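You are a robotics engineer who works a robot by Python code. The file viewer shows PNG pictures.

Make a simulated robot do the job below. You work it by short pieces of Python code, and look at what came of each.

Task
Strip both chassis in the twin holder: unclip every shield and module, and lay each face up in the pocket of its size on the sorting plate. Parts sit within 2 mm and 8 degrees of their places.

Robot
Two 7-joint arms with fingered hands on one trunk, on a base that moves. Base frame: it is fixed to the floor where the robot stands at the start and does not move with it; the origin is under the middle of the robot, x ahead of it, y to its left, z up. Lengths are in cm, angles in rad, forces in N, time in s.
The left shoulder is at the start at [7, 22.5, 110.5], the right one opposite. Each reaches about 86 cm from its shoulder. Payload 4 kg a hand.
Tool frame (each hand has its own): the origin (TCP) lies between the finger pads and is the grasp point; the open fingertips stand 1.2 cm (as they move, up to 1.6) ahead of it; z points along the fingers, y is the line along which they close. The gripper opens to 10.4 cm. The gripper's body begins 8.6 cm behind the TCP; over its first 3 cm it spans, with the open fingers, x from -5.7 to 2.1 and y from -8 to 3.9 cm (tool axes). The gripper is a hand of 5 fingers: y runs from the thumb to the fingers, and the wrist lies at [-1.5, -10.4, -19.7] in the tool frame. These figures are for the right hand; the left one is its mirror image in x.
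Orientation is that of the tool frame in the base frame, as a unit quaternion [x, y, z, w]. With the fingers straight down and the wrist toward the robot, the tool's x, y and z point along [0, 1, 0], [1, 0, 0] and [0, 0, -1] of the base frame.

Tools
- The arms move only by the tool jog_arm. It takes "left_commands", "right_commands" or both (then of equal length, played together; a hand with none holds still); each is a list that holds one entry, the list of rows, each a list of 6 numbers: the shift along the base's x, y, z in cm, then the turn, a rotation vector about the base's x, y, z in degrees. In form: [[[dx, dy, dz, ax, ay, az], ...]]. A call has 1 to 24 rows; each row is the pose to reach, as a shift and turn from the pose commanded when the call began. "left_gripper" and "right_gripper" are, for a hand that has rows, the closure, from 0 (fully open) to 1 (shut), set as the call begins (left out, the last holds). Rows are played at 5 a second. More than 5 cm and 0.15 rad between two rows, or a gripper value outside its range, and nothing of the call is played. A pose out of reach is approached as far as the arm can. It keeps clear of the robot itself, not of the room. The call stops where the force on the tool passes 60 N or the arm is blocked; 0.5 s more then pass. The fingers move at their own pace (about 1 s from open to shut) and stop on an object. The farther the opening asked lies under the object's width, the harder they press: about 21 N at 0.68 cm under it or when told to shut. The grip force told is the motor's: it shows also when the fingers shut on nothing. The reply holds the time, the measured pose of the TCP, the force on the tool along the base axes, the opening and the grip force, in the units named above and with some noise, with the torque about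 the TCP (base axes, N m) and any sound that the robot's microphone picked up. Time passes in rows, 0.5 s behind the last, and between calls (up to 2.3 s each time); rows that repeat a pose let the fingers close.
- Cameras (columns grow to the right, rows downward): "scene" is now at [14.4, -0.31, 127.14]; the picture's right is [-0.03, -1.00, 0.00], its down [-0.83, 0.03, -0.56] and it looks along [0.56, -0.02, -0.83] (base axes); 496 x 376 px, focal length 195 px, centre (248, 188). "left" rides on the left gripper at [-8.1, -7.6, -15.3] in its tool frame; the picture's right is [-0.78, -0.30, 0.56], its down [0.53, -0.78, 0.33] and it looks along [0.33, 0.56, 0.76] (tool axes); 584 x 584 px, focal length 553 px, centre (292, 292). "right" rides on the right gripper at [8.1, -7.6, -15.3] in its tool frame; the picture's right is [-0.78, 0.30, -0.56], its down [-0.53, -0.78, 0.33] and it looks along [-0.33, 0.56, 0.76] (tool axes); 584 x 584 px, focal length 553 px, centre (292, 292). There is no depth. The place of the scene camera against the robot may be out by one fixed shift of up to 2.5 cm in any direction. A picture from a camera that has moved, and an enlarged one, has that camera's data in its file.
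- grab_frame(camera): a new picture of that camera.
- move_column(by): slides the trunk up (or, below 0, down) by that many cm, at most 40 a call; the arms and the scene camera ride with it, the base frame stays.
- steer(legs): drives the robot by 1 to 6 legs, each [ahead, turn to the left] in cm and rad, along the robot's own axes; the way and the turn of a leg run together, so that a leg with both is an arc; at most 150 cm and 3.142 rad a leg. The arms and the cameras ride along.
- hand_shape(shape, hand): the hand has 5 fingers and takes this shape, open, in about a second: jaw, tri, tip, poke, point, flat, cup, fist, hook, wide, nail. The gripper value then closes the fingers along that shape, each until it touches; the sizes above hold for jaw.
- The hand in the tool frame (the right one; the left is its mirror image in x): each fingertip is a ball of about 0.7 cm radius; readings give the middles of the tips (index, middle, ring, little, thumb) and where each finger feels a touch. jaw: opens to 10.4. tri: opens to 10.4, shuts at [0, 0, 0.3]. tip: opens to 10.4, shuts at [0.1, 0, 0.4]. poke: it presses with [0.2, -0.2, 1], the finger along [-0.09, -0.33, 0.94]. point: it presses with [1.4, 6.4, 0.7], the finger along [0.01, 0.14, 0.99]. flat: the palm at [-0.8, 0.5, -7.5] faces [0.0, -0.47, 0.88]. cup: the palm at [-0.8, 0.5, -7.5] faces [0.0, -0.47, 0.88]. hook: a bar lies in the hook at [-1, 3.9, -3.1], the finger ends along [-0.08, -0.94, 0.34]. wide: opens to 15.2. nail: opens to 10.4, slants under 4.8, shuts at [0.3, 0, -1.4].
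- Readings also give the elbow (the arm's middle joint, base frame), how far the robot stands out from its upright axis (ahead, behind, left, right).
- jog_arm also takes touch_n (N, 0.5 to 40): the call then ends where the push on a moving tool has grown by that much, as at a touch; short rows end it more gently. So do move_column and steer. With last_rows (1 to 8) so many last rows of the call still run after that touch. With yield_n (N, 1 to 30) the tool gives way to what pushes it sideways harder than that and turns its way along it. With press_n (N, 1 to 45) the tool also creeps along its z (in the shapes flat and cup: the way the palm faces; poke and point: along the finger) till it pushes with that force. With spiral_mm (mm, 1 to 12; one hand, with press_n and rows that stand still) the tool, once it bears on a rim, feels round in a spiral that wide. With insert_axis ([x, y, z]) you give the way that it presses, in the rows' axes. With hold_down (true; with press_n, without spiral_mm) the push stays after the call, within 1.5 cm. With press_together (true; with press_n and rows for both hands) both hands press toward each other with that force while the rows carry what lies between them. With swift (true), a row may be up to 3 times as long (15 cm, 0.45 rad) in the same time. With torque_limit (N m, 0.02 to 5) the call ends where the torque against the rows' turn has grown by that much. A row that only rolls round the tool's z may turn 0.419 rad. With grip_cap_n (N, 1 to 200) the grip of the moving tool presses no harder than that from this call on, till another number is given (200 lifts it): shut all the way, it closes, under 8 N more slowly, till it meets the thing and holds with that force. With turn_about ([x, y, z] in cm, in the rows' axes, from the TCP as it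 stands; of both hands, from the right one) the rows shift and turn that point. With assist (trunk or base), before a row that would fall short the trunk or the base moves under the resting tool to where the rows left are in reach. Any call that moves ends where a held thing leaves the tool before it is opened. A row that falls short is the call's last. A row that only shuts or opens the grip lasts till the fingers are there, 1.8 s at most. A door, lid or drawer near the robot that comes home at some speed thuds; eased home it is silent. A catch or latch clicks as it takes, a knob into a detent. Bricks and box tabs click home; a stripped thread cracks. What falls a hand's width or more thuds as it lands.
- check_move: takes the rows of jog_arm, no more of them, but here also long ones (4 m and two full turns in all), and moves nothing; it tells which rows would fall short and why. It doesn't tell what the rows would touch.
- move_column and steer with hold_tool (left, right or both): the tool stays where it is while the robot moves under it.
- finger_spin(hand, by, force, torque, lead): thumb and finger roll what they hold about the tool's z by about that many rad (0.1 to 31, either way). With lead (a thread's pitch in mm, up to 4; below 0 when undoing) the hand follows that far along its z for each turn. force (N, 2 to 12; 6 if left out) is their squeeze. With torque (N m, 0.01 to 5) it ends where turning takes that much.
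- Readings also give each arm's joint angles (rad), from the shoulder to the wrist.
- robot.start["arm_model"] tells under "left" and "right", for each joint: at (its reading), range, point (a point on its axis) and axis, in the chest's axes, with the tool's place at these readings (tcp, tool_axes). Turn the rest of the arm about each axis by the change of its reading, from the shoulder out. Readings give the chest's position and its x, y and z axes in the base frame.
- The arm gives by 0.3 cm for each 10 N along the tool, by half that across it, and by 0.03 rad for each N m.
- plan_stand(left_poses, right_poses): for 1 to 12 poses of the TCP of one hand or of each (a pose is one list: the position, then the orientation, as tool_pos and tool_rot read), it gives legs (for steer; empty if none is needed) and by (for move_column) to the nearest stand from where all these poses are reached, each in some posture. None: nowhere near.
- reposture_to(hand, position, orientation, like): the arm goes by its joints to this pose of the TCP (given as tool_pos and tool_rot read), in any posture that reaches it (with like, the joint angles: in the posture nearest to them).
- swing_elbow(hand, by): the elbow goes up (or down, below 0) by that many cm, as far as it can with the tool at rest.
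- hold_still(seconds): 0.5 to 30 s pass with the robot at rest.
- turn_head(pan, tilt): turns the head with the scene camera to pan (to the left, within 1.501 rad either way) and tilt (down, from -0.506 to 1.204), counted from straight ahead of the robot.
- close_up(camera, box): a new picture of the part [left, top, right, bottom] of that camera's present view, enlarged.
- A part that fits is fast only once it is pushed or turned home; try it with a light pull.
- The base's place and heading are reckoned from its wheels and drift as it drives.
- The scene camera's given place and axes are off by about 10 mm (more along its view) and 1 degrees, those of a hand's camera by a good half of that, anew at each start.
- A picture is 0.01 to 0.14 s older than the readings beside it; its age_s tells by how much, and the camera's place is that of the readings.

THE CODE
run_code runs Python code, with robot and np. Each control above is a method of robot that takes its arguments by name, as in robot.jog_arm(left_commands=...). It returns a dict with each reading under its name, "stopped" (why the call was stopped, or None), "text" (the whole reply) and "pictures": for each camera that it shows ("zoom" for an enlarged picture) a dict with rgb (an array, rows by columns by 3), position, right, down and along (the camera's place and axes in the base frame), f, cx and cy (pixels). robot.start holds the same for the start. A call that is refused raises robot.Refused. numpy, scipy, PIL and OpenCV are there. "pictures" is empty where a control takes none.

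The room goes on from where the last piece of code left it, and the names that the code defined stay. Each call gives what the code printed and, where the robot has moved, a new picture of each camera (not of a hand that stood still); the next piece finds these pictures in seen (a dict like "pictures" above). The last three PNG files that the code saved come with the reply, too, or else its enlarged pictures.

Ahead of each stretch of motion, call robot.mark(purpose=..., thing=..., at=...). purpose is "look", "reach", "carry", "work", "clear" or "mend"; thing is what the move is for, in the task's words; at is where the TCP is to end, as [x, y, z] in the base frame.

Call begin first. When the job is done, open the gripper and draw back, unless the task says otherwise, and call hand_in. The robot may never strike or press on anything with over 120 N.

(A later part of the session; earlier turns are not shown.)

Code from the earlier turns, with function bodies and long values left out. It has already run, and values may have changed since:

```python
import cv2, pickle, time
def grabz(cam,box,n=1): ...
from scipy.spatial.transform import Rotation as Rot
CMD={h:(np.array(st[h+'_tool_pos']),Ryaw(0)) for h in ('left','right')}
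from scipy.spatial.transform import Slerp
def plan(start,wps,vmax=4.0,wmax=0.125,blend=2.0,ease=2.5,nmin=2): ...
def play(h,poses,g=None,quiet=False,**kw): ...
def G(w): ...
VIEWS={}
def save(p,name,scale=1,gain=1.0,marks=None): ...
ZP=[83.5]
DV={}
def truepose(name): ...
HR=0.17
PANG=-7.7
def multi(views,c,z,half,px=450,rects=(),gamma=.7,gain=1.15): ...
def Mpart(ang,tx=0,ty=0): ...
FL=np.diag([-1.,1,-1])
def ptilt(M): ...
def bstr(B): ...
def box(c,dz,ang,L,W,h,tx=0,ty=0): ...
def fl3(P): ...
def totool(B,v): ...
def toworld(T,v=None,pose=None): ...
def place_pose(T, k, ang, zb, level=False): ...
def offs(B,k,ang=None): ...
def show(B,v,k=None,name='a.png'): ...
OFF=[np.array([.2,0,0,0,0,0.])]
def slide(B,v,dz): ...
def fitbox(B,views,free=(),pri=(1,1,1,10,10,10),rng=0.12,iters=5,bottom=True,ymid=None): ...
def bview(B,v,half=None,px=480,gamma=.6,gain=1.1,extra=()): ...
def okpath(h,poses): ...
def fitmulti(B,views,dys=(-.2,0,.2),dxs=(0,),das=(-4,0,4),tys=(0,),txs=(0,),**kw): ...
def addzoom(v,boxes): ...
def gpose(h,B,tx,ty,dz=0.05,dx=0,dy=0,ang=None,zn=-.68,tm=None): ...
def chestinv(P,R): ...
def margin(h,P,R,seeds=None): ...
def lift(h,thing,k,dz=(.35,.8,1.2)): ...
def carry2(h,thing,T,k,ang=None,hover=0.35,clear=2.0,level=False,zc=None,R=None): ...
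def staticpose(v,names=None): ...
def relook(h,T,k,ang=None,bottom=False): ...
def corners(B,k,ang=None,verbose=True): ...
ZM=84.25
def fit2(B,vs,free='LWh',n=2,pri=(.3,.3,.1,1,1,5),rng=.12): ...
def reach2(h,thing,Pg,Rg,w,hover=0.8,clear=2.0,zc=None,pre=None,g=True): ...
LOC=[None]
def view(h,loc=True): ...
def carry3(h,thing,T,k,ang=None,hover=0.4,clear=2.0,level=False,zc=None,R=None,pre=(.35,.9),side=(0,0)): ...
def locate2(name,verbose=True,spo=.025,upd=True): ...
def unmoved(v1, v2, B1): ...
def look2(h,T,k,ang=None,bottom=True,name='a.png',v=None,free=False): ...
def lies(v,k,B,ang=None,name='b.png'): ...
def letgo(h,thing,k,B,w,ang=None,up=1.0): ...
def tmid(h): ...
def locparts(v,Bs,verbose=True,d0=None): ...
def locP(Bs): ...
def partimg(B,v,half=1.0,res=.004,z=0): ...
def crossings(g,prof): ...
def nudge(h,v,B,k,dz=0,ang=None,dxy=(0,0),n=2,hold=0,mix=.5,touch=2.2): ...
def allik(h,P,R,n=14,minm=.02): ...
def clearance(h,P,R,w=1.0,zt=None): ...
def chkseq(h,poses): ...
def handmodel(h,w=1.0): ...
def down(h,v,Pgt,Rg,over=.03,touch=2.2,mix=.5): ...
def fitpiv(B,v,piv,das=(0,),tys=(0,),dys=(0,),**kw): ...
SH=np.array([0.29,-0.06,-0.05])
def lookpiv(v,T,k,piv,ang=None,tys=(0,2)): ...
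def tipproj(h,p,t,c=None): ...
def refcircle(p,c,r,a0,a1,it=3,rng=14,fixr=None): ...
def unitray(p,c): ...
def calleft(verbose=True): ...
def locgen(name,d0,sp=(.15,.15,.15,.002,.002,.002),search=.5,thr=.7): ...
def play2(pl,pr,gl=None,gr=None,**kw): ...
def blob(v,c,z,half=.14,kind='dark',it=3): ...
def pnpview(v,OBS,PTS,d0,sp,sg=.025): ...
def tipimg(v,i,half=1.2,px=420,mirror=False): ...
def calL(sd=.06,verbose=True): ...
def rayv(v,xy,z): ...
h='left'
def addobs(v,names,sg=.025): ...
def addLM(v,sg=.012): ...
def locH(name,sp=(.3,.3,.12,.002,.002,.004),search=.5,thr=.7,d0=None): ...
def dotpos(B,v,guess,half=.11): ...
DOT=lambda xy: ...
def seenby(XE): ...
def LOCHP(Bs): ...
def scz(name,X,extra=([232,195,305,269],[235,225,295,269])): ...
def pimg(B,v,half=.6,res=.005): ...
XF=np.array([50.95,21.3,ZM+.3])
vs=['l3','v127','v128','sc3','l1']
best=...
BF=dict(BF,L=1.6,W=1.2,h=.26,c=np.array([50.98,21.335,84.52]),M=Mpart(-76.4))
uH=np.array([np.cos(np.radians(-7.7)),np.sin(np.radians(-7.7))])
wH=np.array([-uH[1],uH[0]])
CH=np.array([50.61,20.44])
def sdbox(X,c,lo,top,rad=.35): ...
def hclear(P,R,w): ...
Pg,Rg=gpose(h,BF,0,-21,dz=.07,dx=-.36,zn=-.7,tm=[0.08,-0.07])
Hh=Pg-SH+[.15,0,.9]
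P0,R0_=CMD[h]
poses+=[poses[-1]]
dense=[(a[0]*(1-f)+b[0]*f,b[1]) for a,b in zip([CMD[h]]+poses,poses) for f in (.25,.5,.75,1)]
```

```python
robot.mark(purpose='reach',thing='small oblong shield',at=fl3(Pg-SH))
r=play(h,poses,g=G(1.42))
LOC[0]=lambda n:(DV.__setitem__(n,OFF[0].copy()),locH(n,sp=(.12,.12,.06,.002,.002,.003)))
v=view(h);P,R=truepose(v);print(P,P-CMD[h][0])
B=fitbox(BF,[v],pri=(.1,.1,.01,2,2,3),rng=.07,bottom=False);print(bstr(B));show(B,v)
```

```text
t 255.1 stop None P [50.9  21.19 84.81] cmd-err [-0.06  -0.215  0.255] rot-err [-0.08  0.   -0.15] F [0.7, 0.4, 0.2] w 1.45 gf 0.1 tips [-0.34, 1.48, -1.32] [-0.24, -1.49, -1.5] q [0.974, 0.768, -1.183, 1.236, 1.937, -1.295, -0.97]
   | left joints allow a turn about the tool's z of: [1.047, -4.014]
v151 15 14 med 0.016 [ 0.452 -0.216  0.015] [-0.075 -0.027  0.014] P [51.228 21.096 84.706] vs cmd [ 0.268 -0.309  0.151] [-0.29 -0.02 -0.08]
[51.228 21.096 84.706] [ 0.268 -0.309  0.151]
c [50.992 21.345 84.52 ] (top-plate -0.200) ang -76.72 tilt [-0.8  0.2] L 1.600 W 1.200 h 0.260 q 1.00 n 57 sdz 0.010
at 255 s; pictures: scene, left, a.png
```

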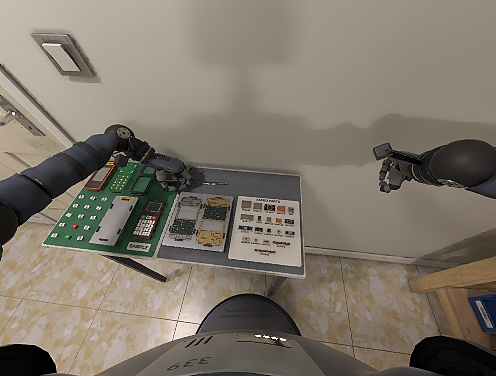

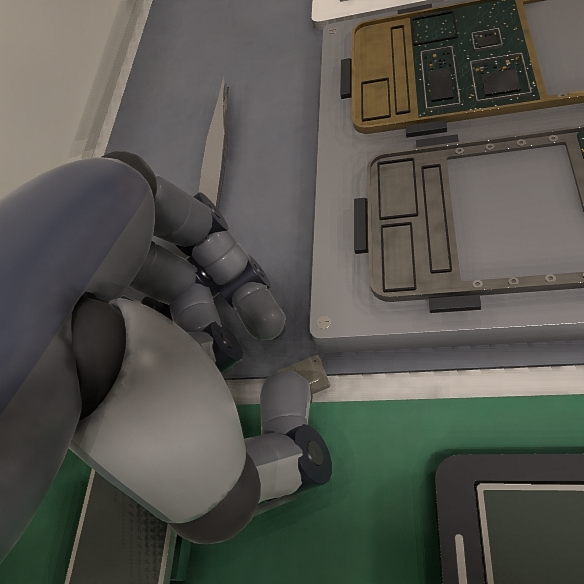

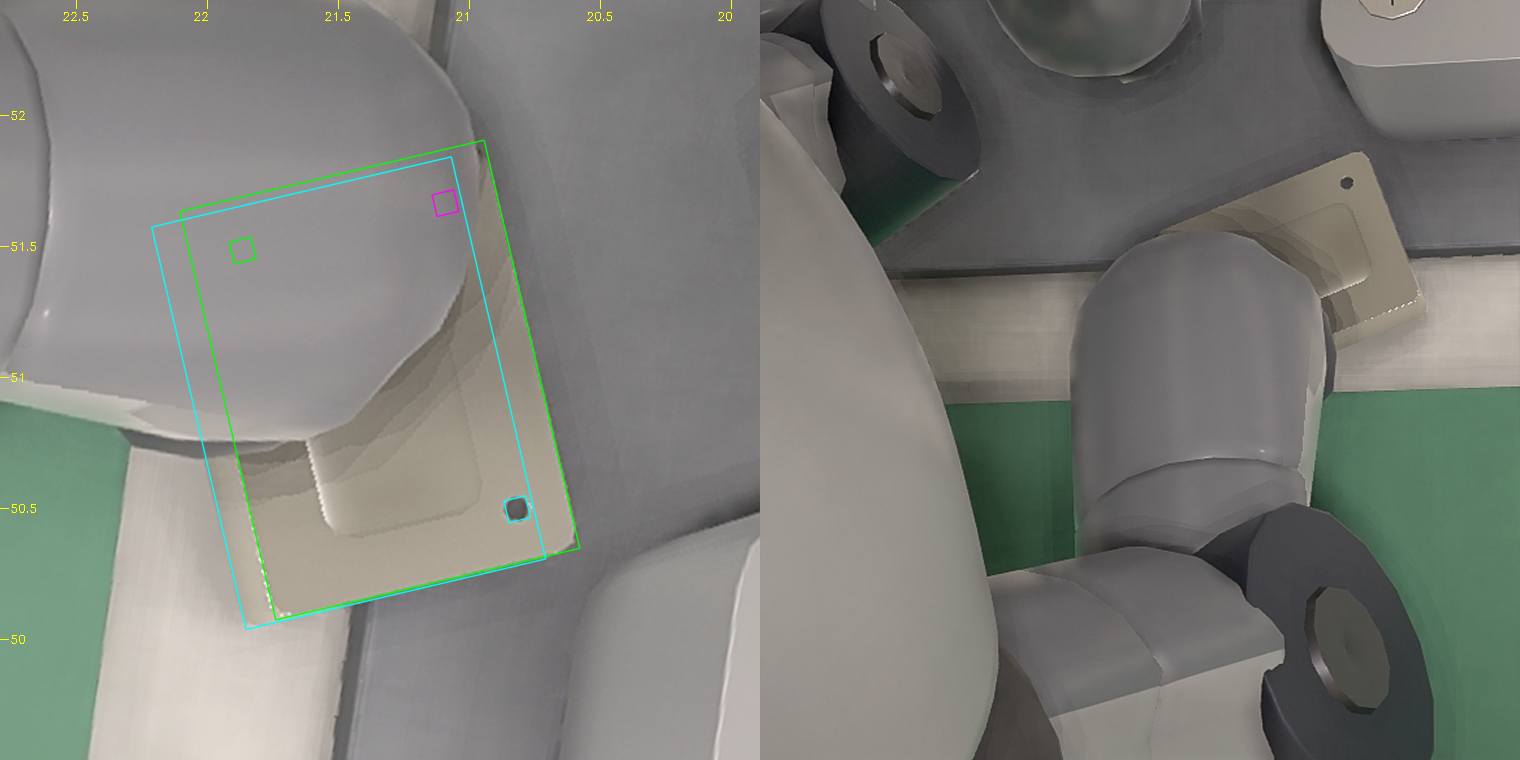

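```python
BF=dict(B,M=Mpart(-76.6));SH[:]=[.24,-.2,.1]
Pg,Rg=gpose(h,BF,0,-21,dz=.06,dx=-.30,zn=-.7,tm=[0.08,-0.08]);print(hclear(Pg,Rg,1.4),hclear(Pg,Rg,.7))
v,r=down(h,v,Pg,Rg,over=.02,mix=.4)
B=fitbox(BF,[v],pri=(.1,.1,.01,2,2,3),rng=.07,bottom=False);print(bstr(B));T=totool(B,v);gp=T['c']-.2*T['M'][:,2]-.3*T['M'][:,0];print('top',T['c'],'grip point',gp);show(B,v)
```

```text
(0.26, 0) (0.17, 0)
t 256.4 stop None P [50.64 21.42 83.58] cmd-err [-0.095 -0.085  0.025] rot-err [-0.08  0.    0.05] F [0.0, -0.1, -0.4] w 1.45 gf 0.0 tips [-0.34, 1.48, -1.32] [-0.24, -1.49, -1.5] q [0.955, 0.763, -1.182, 1.22, 1.932, -1.286, -0.991]
   | left joints allow a turn about the tool's z of: [1.047, -4.014]
v152 11 9 med 0.015 [ 0.371 -0.152  0.02 ] [-0.016 -0.06   0.021] P [51.073 21.257 83.596] vs cmd [ 0.338 -0.248  0.042] [-0.23 -0.07  0.14]
vs goal [ 0.087 -0.004 -0.099]
c [50.981 21.346 84.519] (top-plate -0.201) ang -76.40 tilt [-0.3  0.1] L 1.600 W 1.200 h 0.260 q 1.00 n 96 sdz 0.010
top [-0.395 -0.104 -0.837] grip point [-0.043 -0.106 -0.758]
at 256 s; pictures: scene, left, a.png
```

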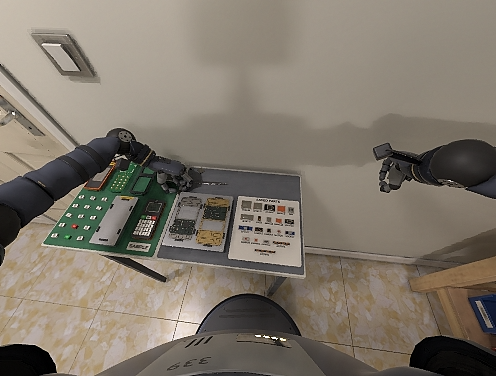

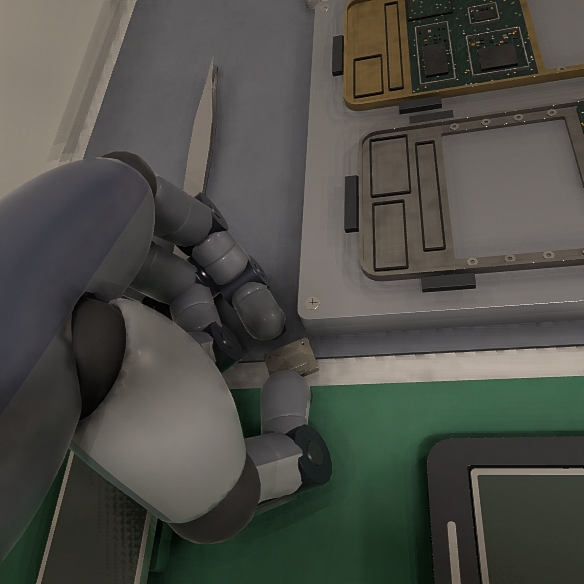

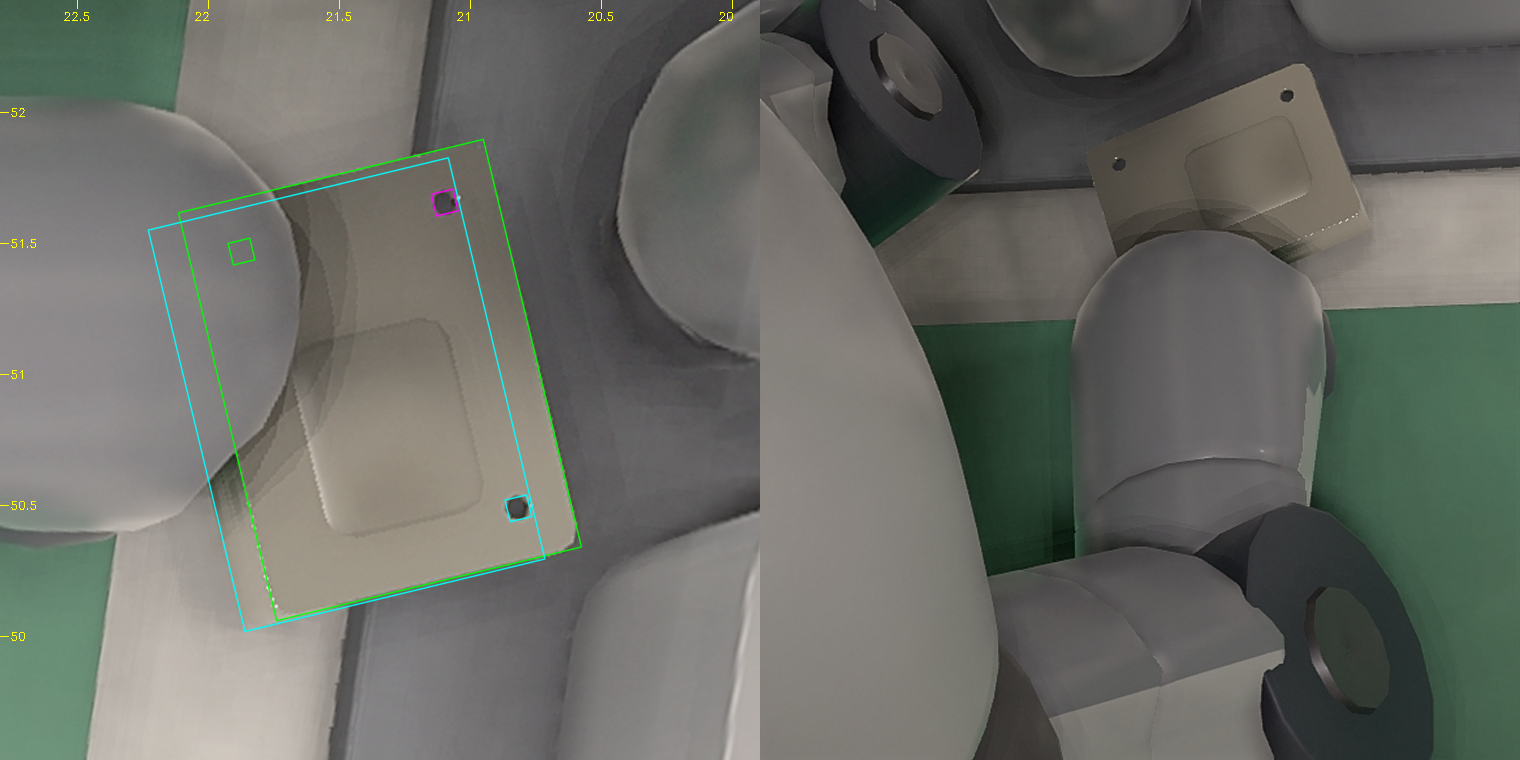

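```python
P,R=CMD[h];play(h,[(P,R)]*4,g=1.0,grip_cap_n=5)
v=view(h);B1=B
B=fitmulti(B1,[v],dys=(-.1,0,.1),das=(-3,0,3),pri=(.1,.1,.02,3,4,4),rng=.05,bottom=False);print(bstr(B));T=totool(B,v);print('top',T['c'],ptilt(FL@T['M']));show(B,v)
```

```text
t 258.0 stop None P [50.63 21.39 83.58] cmd-err [-0.105 -0.115  0.025] rot-err [-0.08  0.    0.05] F [0.8, -0.2, -0.2] w 0.74 gf 5.2 tips [-0.41, 0.95, -1.3] [-0.24, -1.36, -1.5] q [0.955, 0.763, -1.182, 1.22, 1.932, -1.286, -0.991]
   | left_mean force: [0.25, -0.45, 0.16]
   | left_touch: [[0.0, 0.5, -0.83], -, -, -, [0.09, -0.78, -0.81]]
   | right_mean force: [-0.14, 0.06, -0.22]
   | left joints allow a turn about the tool's z of: [1.047, -4.014]
v153 10 9 med 0.016 [ 0.372 -0.151  0.015] [-0.02  -0.066  0.019] P [51.071 21.218 83.59 ] vs cmd [ 0.336 -0.287  0.036] [-0.22 -0.07  0.12]
c [50.955 21.318 84.519] (top-plate -0.201) ang -79.05 tilt [ 2.1 -5.1] L 1.600 W 1.200 h 0.260 q 0.98 n 93 sdz 0.019
top [-0.417 -0.121 -0.836] [ 0.8 15.9]
at 258 s; pictures: scene, left, a.png
```

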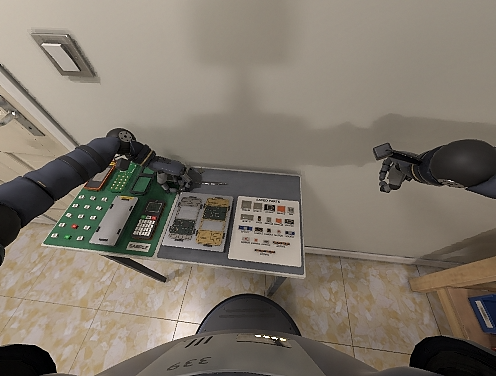

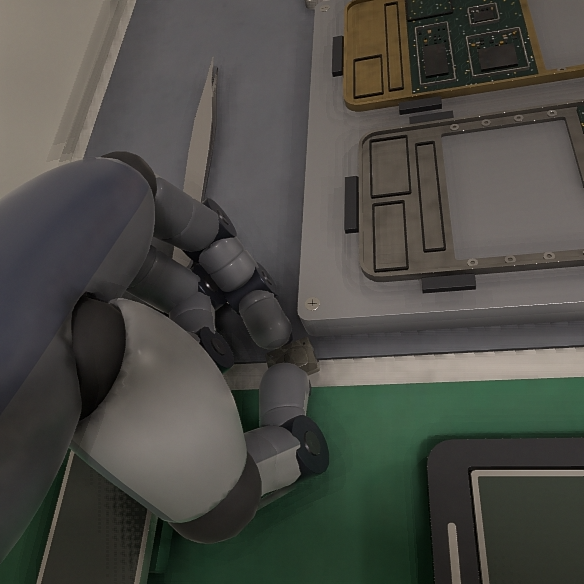

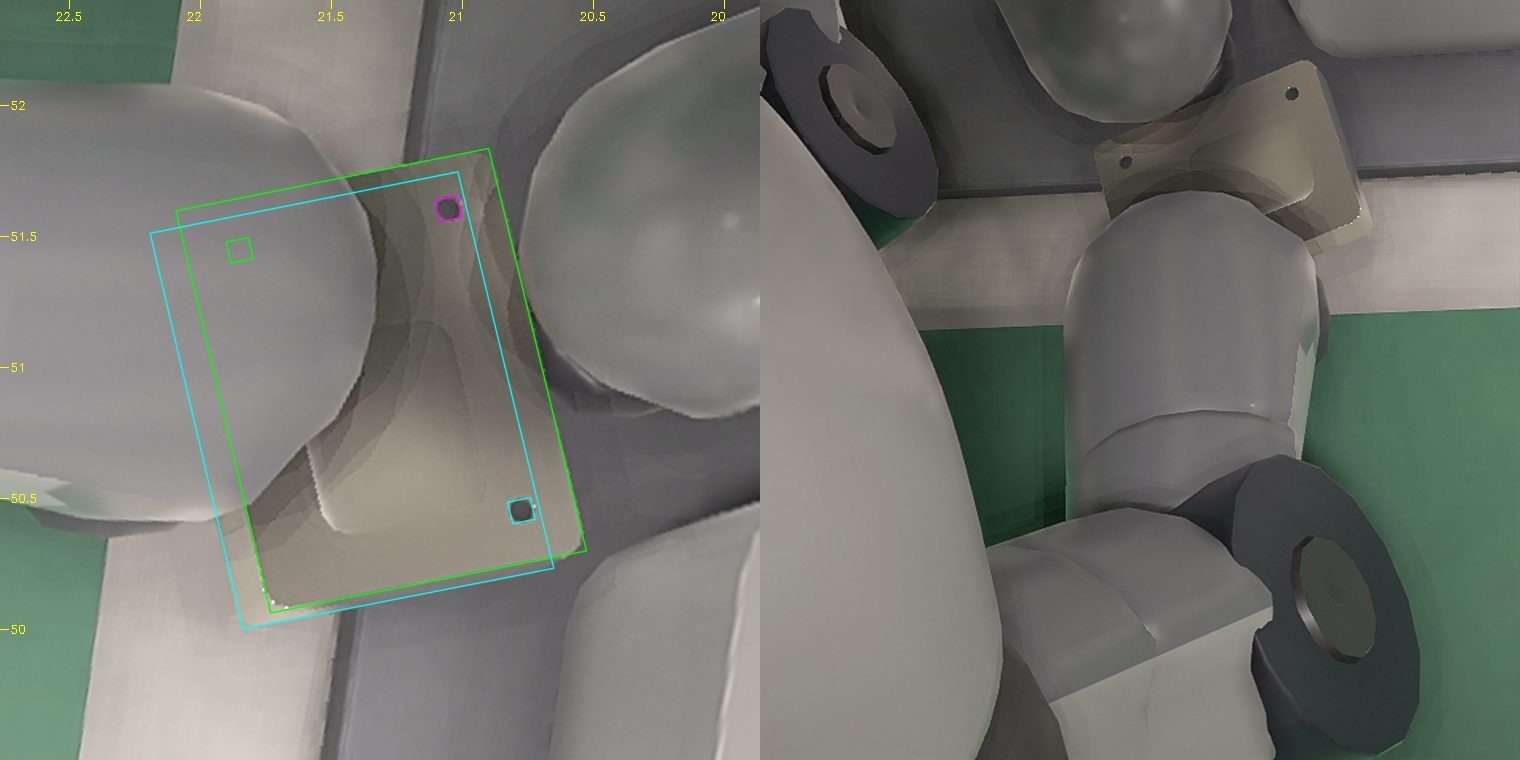

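```python
B=fitbox(slide(B,v,.04),[v],pri=(.1,.1,.01,3,4,4),rng=.04,bottom=False);T=totool(B,v);print(bstr(B),T['c'])
SH[:]=[.18,-.24,.13]
def carry4(h,thing,T,k,ang,R,hover,wps,vmax=3.2,w=1.0,pre=((0,0,.35),),check=True):
    Pt,Rt=place_pose(dict(T,Rlean=R),k,ang,ZP[0]+HR+hover);Pt=Pt-SH;P0,R0_=CMD[h];Rm=Slerp([0,1],Rot.from_matrix([R0_,Rt]))
    pr=[(P0+np.array(d),R0_) for d in pre]
    poses=pr+plan(pr[-1],[(np.array(P),Rm(f).as_matrix()) for P,f in wps(P0,Pt)]+[(Pt,Rt)],vmax=vmax,blend=2.5,ease=2.2);poses+=[poses[-1]]
    dense=[(a[0]*(1-f)+b[0]*f,b[1]) for a,b in zip([CMD[h]]+poses,poses) for f in (.5,1)]
    cs=np.array([[sx*T['L']/2,sy*T['W']/2,-T['h']] for sx in(1,-1) for sy in (1,-1)])@T['M'].T+T['c']
    pc=[round(float(np.minimum(sdbox(P+SH+cs@R_.T,CH,(-21.5,-17.8),85.27),sdbox(P+SH+cs@R_.T,CH-1.5*uH-.3*wH,(-18.5,-17.2),86.05)).min()),2) for P,R_ in dense]
    print(len(poses),okpath(h,poses),'\nhand',[hclear(P+SH,R_,w)[0] for P,R_ in dense],'\npart',pc,'\nwall',min(clearance(h,P+SH,R_,w)[0] for P,R_ in dense))
    return poses,Pt
poses,Pt=carry4(h,'',T,'shieldF',PANG,Mpart(PANG,0,-11.5)@FL,.5,lambda P0,Pt:[(np.r_[P0[:2]+[.1,-.3],ZP[0]+2.3],.03),(np.r_[Pt[:2]+[.4,1.2],ZP[0]+2.2],1)],w=.74,pre=((.08,.02,.35),(.2,.05,.9)))
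```

```text
c [50.947 21.339 84.559] (top-plate -0.161) ang -79.34 tilt [ 2.3 -5.8] L 1.600 W 1.200 h 0.260 q 0.99 n 93 sdz 0.010 [-0.433 -0.143 -0.872]
17 (True, 'every row is in reach') 
hand [0.14, 0.19, 0.33, 0.52, 0.73, 0.99, 1.66, 2.41, 1.9, 1.91, 1.86, 1.85, 1.86, 1.79, 1.74, 1.71, 1.71, 1.7, 1.7, 1.84, 2.3, 2.97, 3.55, 3.86, 4.48, 5.39, 6.32, 7.46, 7.72, 8.1, 8.14, 8.18, 8.18, 8.18] 
part [0.14, 0.16, 0.18, 0.24, 0.49, 0.83, 1.38, 1.83, 1.74, 1.85, 1.84, 1.79, 1.74, 1.73, 1.74, 1.73, 1.74, 1.74, 1.74, 1.74, 2.27, 3.43, 4.86, 6.27, 7.75, 9.19, 10.68, 12.11, 12.72, 13.36, 13.51, 13.66, 13.66, 13.66] 
wall 3.57
at 258 s; pictures: scene
```

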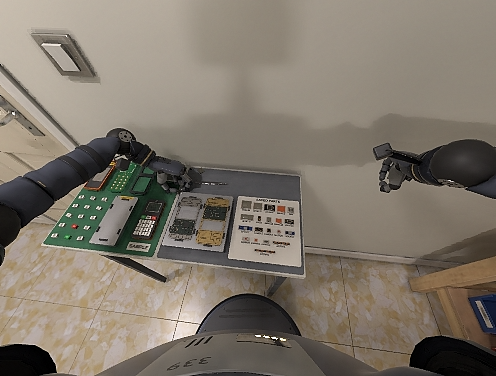

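```python
robot.mark(purpose='carry',thing='small oblong shield',at=fl3(Pt-[0,0,.5]))
r=play(h,poses)
LOC[0]=lambda n:locate2(n,upd=False)
v=view(h);B=fitpiv(toworld(T,v),v,np.array([-.4,0,-.2]),das=(-2,0,2),tys=(4,0,-4,-8),pri=(.1,.1,.025,2,6,3),rng=.045,bottom=True);print(bstr(B));T2=totool(B,v);print(T2['c'],ptilt(FL@T2['M']));offs(B,'shieldF');corners(B,'shieldF');show(B,v,'shieldF')
```

```text
t 261.7 stop None P [ 39.23 -10.14  84.6 ] cmd-err [-0.294  0.015  0.022] rot-err [-0.03  0.05  0.15] F [0.2, -0.1, 0.1] w 0.72 gf 4.8 tips [-0.4, 0.97, -1.43] [-0.24, -1.36, -1.5] q [0.731, 0.183, -1.438, 1.946, 0.133, -1.571, 1.525]
   | left_touch: [[0.1, 0.47, -0.8], -, -, -, [0.12, -0.72, -0.79]]
   | left joints allow a turn about the tool's z of: [1.396, -0.698]
v154 n 12 0 med 0.0014 P [ 39.632 -10.34   84.568] yaw -4.20 vs cmd [ 0.107 -0.185 -0.01 ] [0.06 0.02 0.35] dv [ 0.341 -0.056  0.054] po [ 0.265 -0.077]
c [ 39.44  -10.579  85.488] (top-plate 0.768) ang -6.96 tilt [1.9 4.1] L 1.600 W 1.200 h 0.260 q 0.99 n 127 sdz 0.023
[-0.429 -0.174 -0.852] [ 1.3 15.5]
   off pocket [-0.101  0.056] turn 0.74 bottom over rim 0.339
   corners (-1+1) -0.008 0.160 z0.415 | (-1-1) 0.007 -0.079 z0.376 | (+1+1) 0.092 0.136 z0.302 | (+1-1) 0.077 -0.055 z0.263 worst -0.079
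at 262 s; pictures: scene, left, a.png
```

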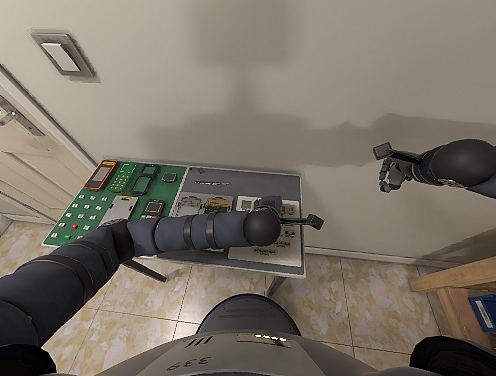

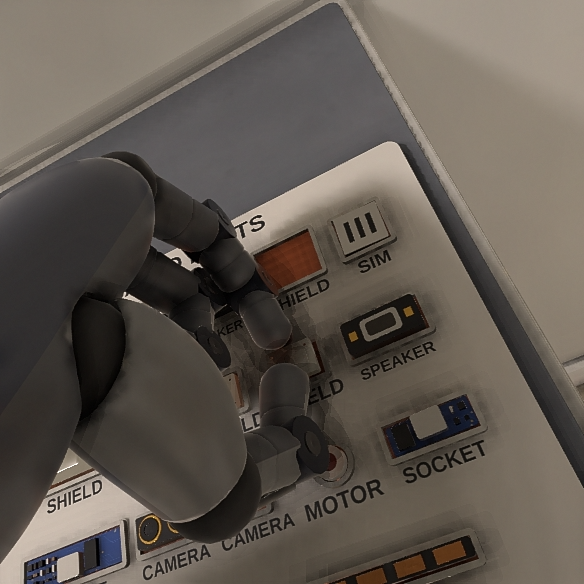

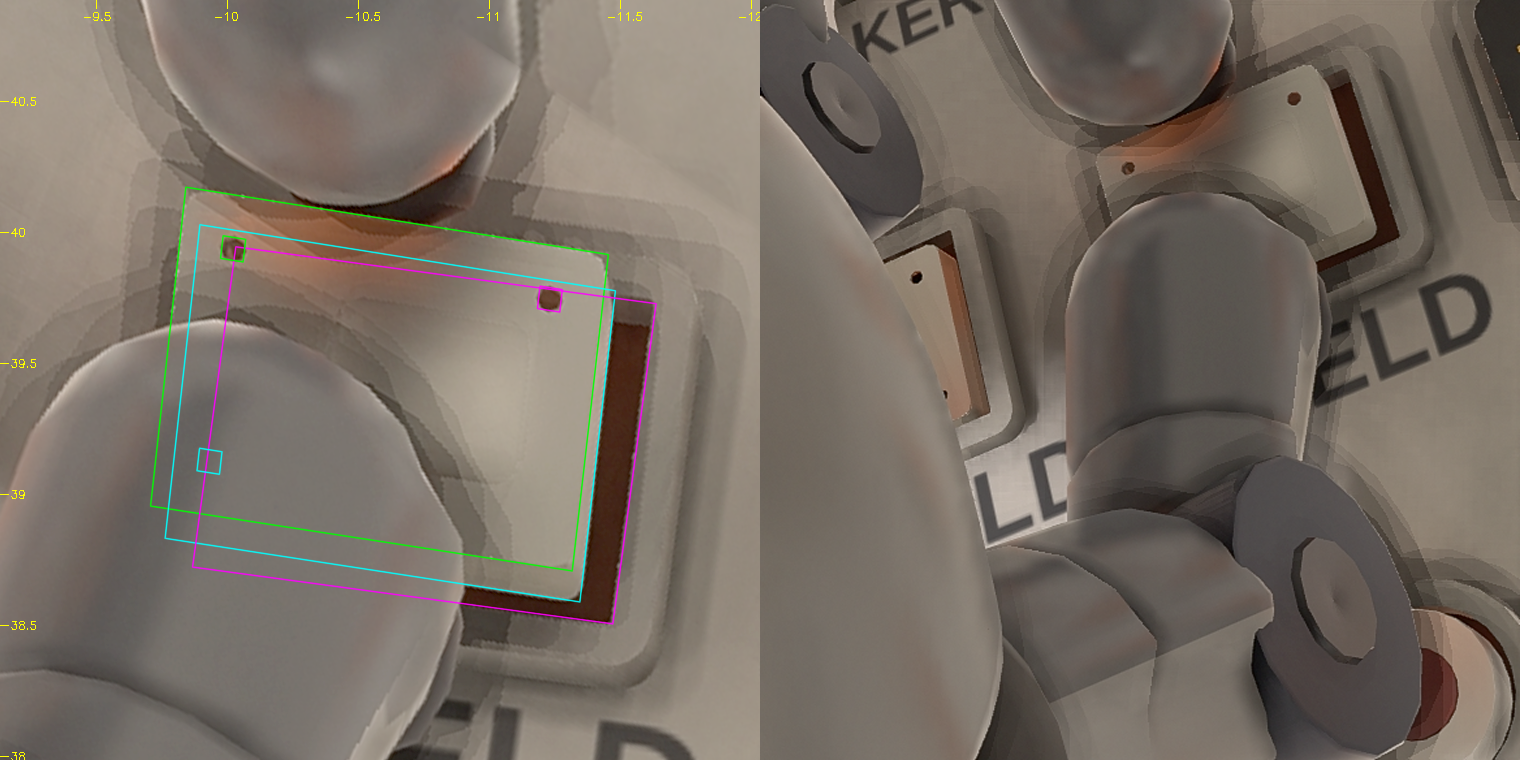

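```python
addzoom(v,[[255,325,335,405]]);VIEWS[v]['ps']=[VIEWS[v]['ps'][i] for i in (0,1,2,3,4,5,6,7,8)]
for dz in (-.08,0,.08):
    f=fitbox(slide(B,v,dz),[v],pri=(.3,.3,.3,5,6,3),rng=.03,bottom=True);print(bstr(f),totool(f,v)['c'])
```

```text
c [ 39.426 -10.584  85.511] (top-plate 0.791) ang -6.92 tilt [1.7 3.8] L 1.600 W 1.200 h 0.260 q 0.97 n 127 sdz 0.059 [-0.44  -0.187 -0.873]
c [ 39.418 -10.587  85.526] (top-plate 0.806) ang -6.95 tilt [1.6 3.7] L 1.600 W 1.200 h 0.260 q 0.97 n 127 sdz 0.058 [-0.446 -0.195 -0.887]
c [ 39.422 -10.586  85.519] (top-plate 0.799) ang -6.94 tilt [1.7 3.7] L 1.600 W 1.200 h 0.260 q 0.97 n 127 sdz 0.059 [-0.444 -0.192 -0.881]
at 262 s; pictures: 1940_zoom.png
```

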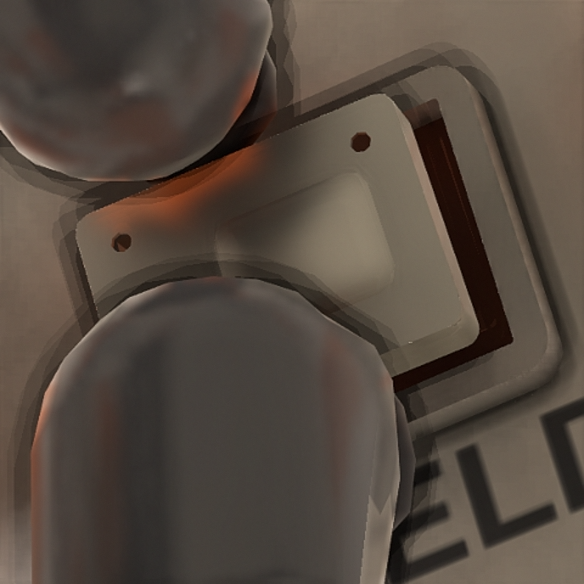

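```python
T=T2;SH[:]=[.14,-.22,.08]
nudge(h,v,B,'shieldF',dz=-.27,n=3,hold=1,mix=.4,dxy=(0,.01))
v=view(h);B,T2,w=lookpiv(v,T,'shieldF',np.array([-.4,0,-.2]),tys=(-2,0,2))
```

```text
off pocket [-0.101  0.056] turn 0.74 bottom over rim 0.339
t 262.6 stop None P [ 39.41 -10.1   84.38] cmd-err [-0.198  0.083  0.072] rot-err [-0.13 -0.1   0.17] F [0.4, -0.7, -0.1] w 0.72 gf 5.1 tips [-0.4, 0.97, -1.43] [-0.24, -1.36, -1.5] q [0.733, 0.19, -1.438, 1.944, 0.14, -1.553, 1.513]
   | left_touch: [[0.12, 0.49, -0.79], -, -, -, [0.09, -0.76, -0.77]]
   | left joints allow a turn about the tool's z of: [1.396, -0.698]
v155 n 14 0 med 0.0019 P [ 39.75  -10.29   84.422] yaw -5.06 vs cmd [ 0.141 -0.107  0.114] [0.02 0.01 0.23] dv [ 0.45  -0.114  0.032] po [ 0.265 -0.077]
c [ 39.552 -10.527  85.345] (top-plate 0.625) ang -7.70 tilt [2.  4.3] L 1.600 W 1.200 h 0.260 q 0.97 n 127 sdz 0.018
[-0.431 -0.177 -0.854]
   off pocket [0.011 0.109] turn -0.00 bottom over rim 0.195
   corners (-1+1) -0.068 0.046 z0.276 | (-1-1) -0.068 0.035 z0.235 | (+1+1) 0.152 0.042 z0.156 | (+1-1) 0.152 0.039 z0.115 worst -0.068
at 263 s; pictures: scene, a.png
```

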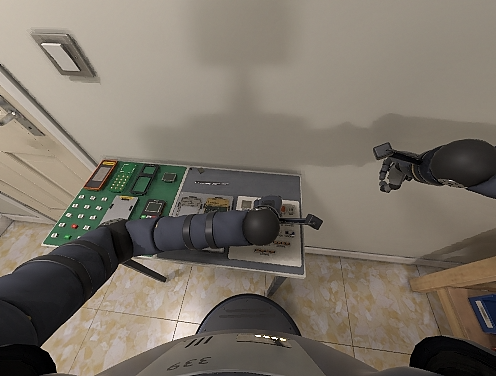

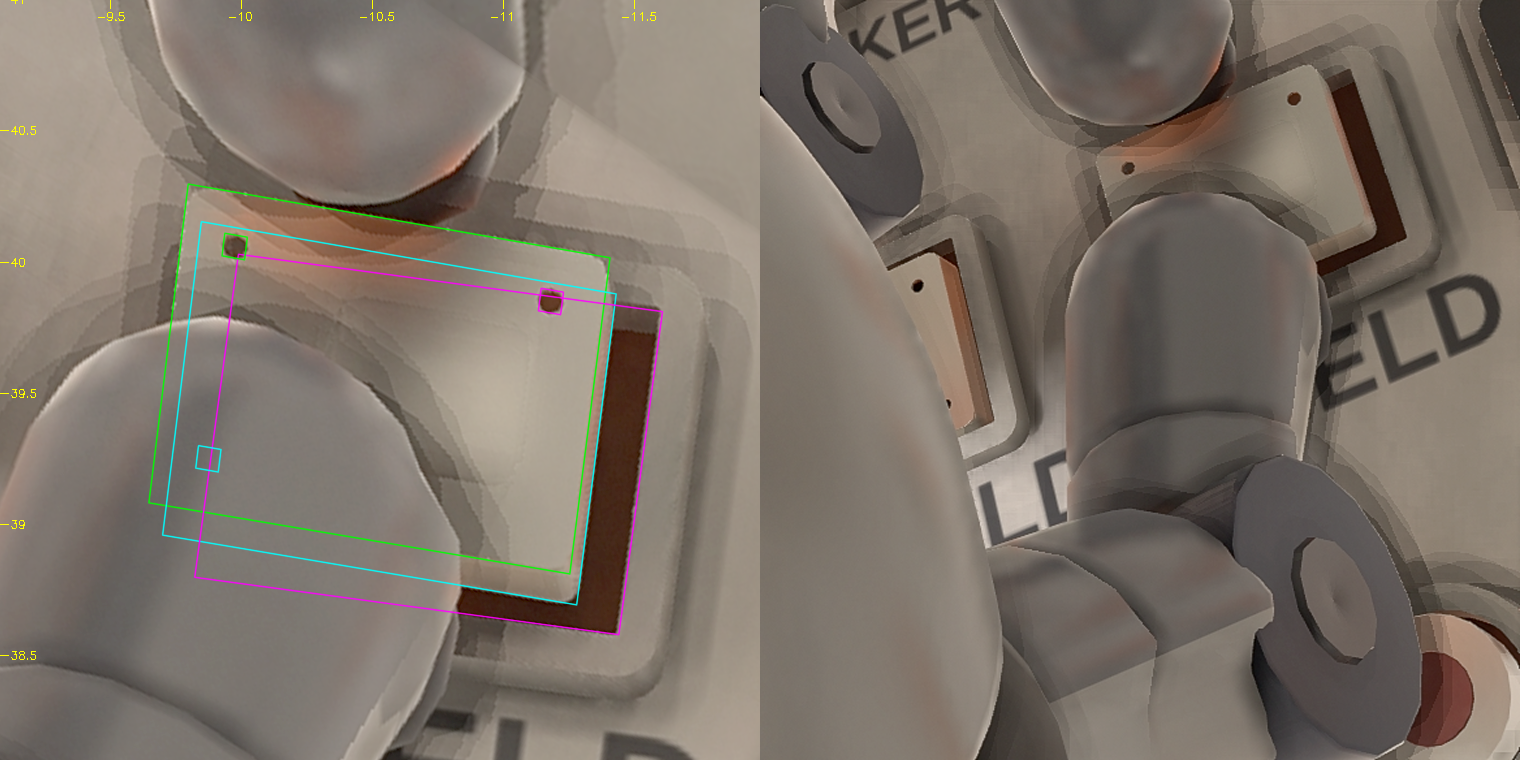

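```python
SH[:]=[.135,-.17,.09]
nudge(h,v,B,'shieldF',dz=-.215,n=3,hold=1,mix=.5,dxy=(0,.015))
v=view(h);B,T2,w=lookpiv(v,T,'shieldF',np.array([-.4,0,-.2]),tys=(-3,0,3))
```

```text
off pocket [0.011 0.109] turn -0.00 bottom over rim 0.195
t 263.6 stop None P [ 39.49 -10.28  84.21] cmd-err [-0.11  -0.034  0.117] rot-err [-0.13 -0.1   0.17] F [0.0, -0.4, 0.5] w 0.73 gf 4.8 tips [-0.4, 0.97, -1.43] [-0.24, -1.36, -1.5] q [0.73, 0.187, -1.44, 1.936, 0.136, -1.548, 1.515]
   | left_touch: [[0.06, 0.46, -0.81], -, -, -, [0.13, -0.8, -0.77]]
   | left joints allow a turn about the tool's z of: [1.396, -0.698]
v156 n 13 0 med 0.0019 P [ 39.765 -10.432  84.191] yaw -5.06 vs cmd [ 0.165 -0.186  0.097] [0.01 0.05 0.23] dv [ 0.298 -0.154 -0.014] po [ 0.265 -0.077]
c [ 39.579 -10.657  85.114] (top-plate 0.394) ang -6.74 tilt [2.  2.4] L 1.600 W 1.200 h 0.260 q 0.95 n 128 sdz 0.018
[-0.42  -0.166 -0.857]
   off pocket [ 0.038 -0.029] turn 0.96 bottom over rim -0.036
   corners (-1+1) 0.055 0.013 z0.020 | (-1-1) 0.075 0.068 z-0.023 | (+1+1) 0.027 -0.016 z-0.048 | (+1-1) 0.007 0.097 z-0.091 worst -0.016
at 264 s; pictures: scene, a.png
```

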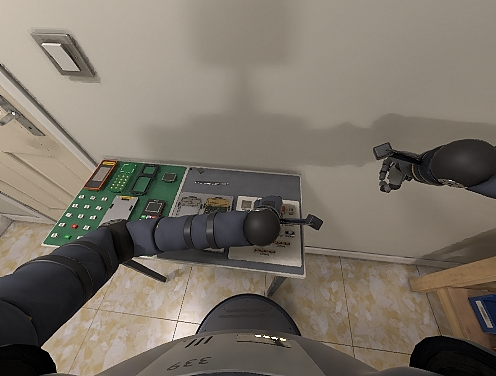

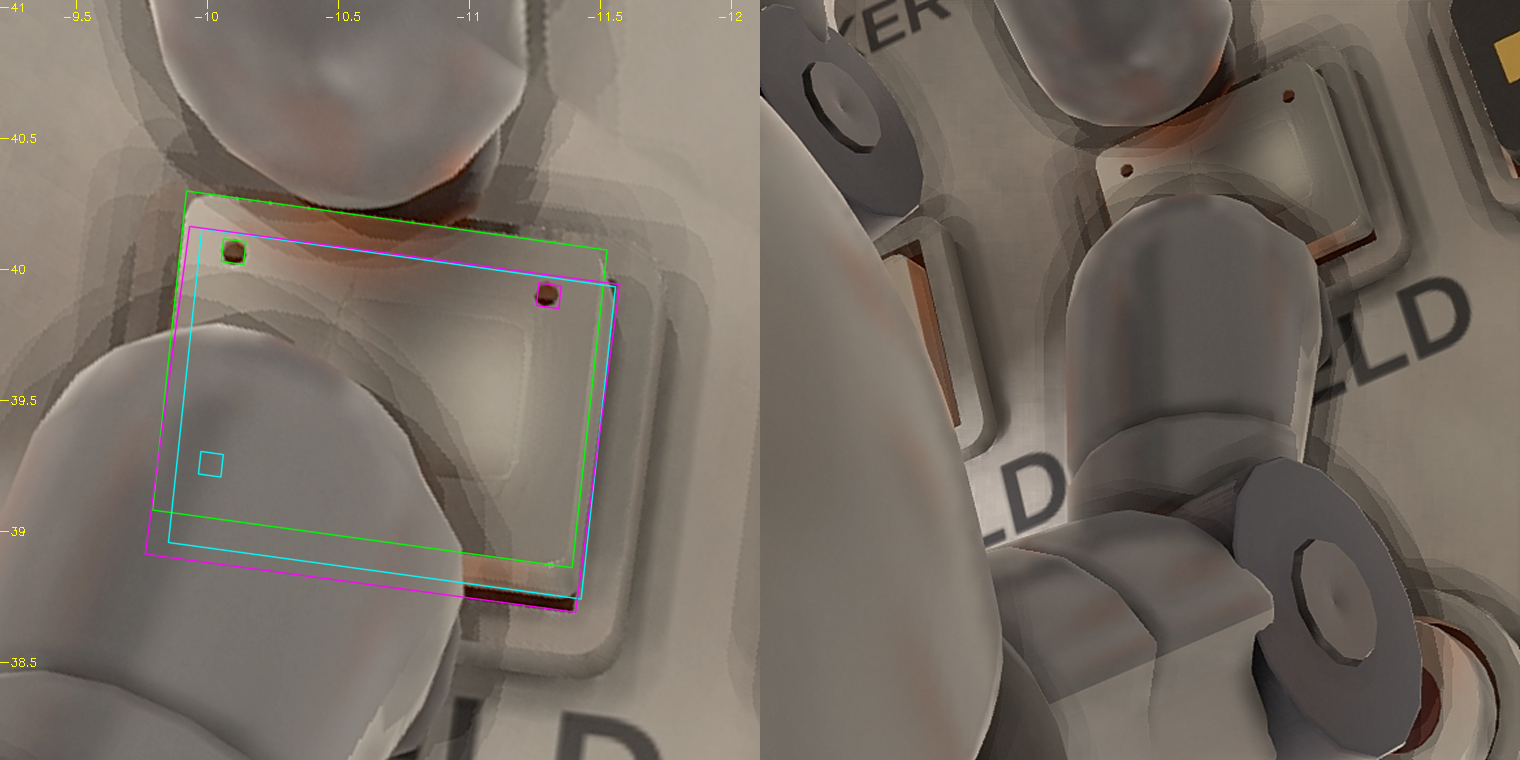

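```python
a=grabz('left',[280,330,340,390],3)['rgb'];b=grabz('left',[250,320,350,420],2)['rgb']
save(np.hstack([cv2.resize(a,(900,900),interpolation=cv2.INTER_CUBIC),cv2.resize(b,(900,900),interpolation=cv2.INTER_CUBIC)]),'a.png',gain=1.7)
```

```text
at 264 s; pictures: a.png
```

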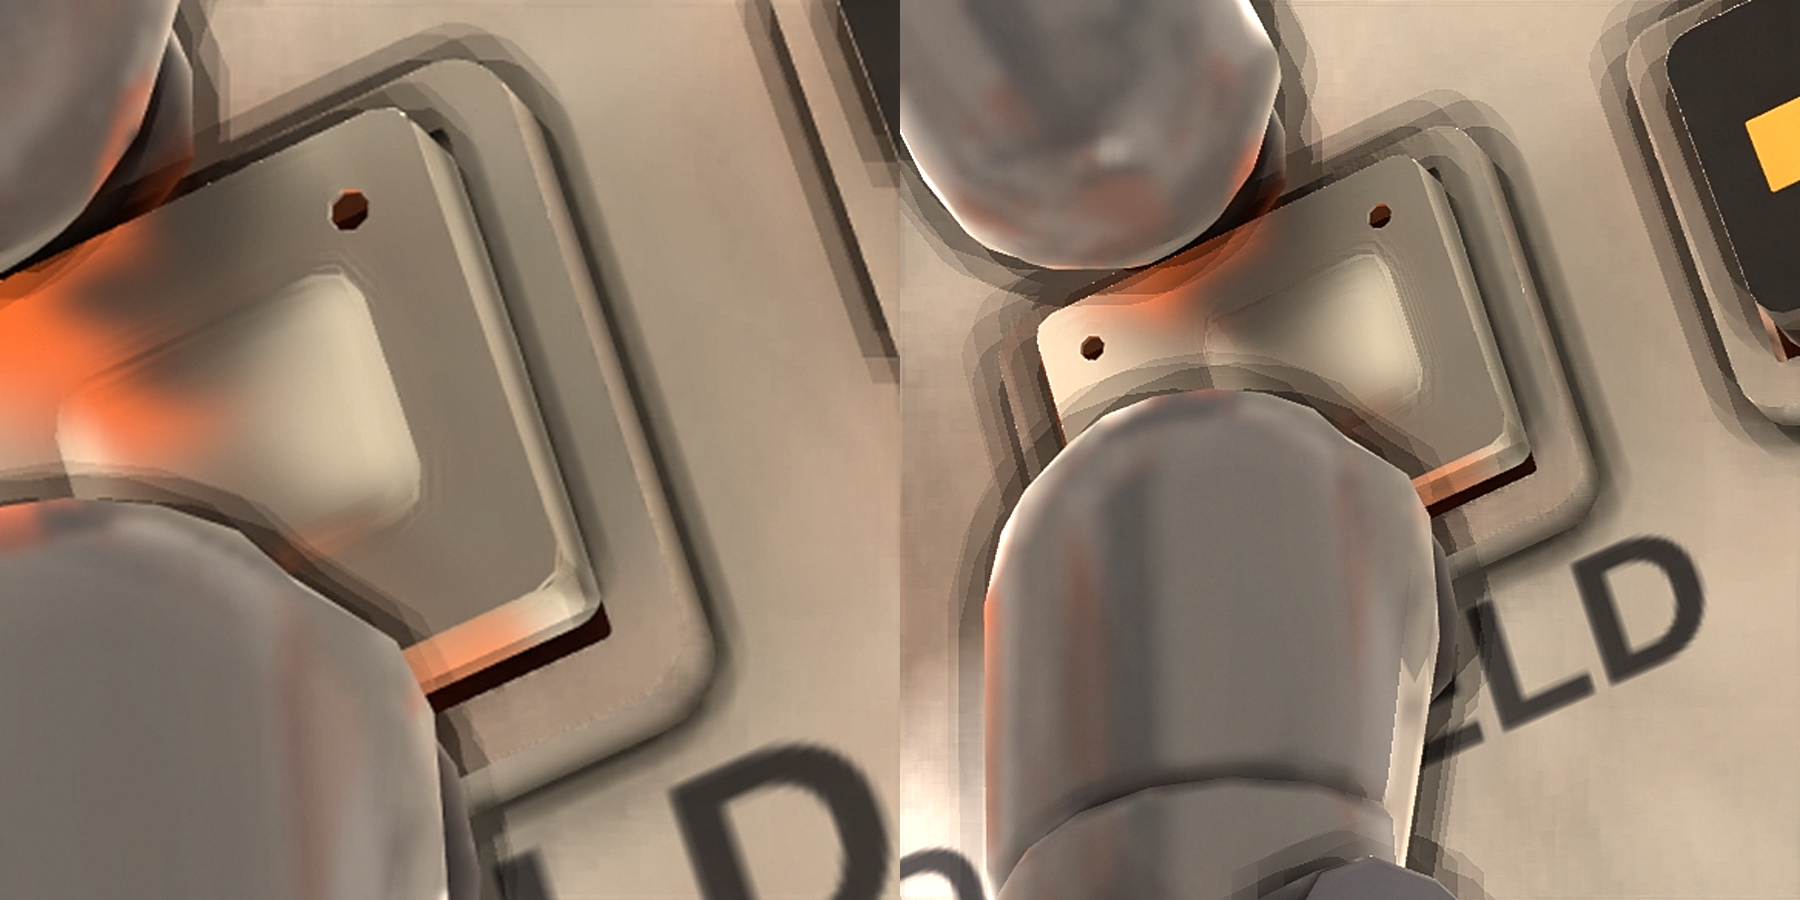

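```python
Bq=slide(B,v,.075);Bq=fitbox(Bq,[v],pri=(.05,.05,.005,.5,3,2),rng=.03);print(bstr(Bq));corners(Bq,'shieldF');Tq=totool(Bq,v);print(Tq['c'])
Pc,Rc=CMD[h];Pv,Rv=truepose(v);piv=Rv@np.array([.1,-.13,-.8])
Q=Rot.from_rotvec(np.radians(3.0)*Rv[:,1]).as_matrix();print('pitch after',ptilt(Q@Bq['M']))
sh=piv-Q@piv;e=np.r_[(Pv-Pc-SH)[:2]*.5,0]
rows=[(Pc+sh+e+d,Q@Rc) for d in ([-.02,.09,-.02],[-.09,.08,-.03],[-.035,.04,-.03],[-.035,.04,-.03])]
r=play(h,rows,touch_n=2.2)
v=view(h);B,T2,w=lookpiv(v,Tq,'shieldF',np.array([-.4,0,-.2]),tys=(-3,0,3))
```

```text
c [ 39.536 -10.671  85.189] (top-plate 0.469) ang -6.97 tilt [2.1 1.5] L 1.600 W 1.200 h 0.260 q 0.92 n 128 sdz 0.005
   corners (-1+1) 0.081 0.050 z0.082 | (-1-1) 0.096 0.031 z0.038 | (+1+1) 0.000 0.028 z0.039 | (+1-1) -0.015 0.053 z-0.004 worst -0.015
[-0.452 -0.207 -0.926]
pitch after [2.  4.5]
t 264.6 stop None P [ 39.5  -10.18  84.18] cmd-err [-0.083 -0.006  0.129] rot-err [0.15 0.17 0.16] F [-0.7, 0.2, 0.2] w 0.73 gf 5.6 tips [-0.4, 0.97, -1.43] [-0.24, -1.36, -1.5] q [0.744, 0.157, -1.449, 1.916, 0.143, -1.6, 1.492]
   | left_touch: [[-0.04, 0.58, -0.84], -, -, -, [0.1, -0.77, -0.81]]
   | left joints allow a turn about the tool's z of: [1.396, -0.698]
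v157 n 13 0 med 0.0019 P [ 39.757 -10.327  84.167] yaw -5.06 vs cmd [ 0.174 -0.153  0.116] [0.14 0.19 0.24] dv [ 0.317 -0.126  0.064] po [ 0.265 -0.077]
c [ 39.518 -10.624  85.171] (top-plate 0.451) ang -7.70 tilt [1.8 2.4] L 1.600 W 1.200 h 0.260 q 0.98 n 127 sdz 0.018
[-0.46  -0.216 -0.946]
   off pocket [-0.023  0.003] turn -0.00 bottom over rim 0.021
   corners (-1+1) 0.040 0.065 z0.074 | (-1-1) 0.040 0.016 z0.036 | (+1+1) 0.041 0.063 z0.006 | (+1-1) 0.041 0.018 z-0.032 worst 0.016
at 265 s; pictures: scene, left, a.png
```

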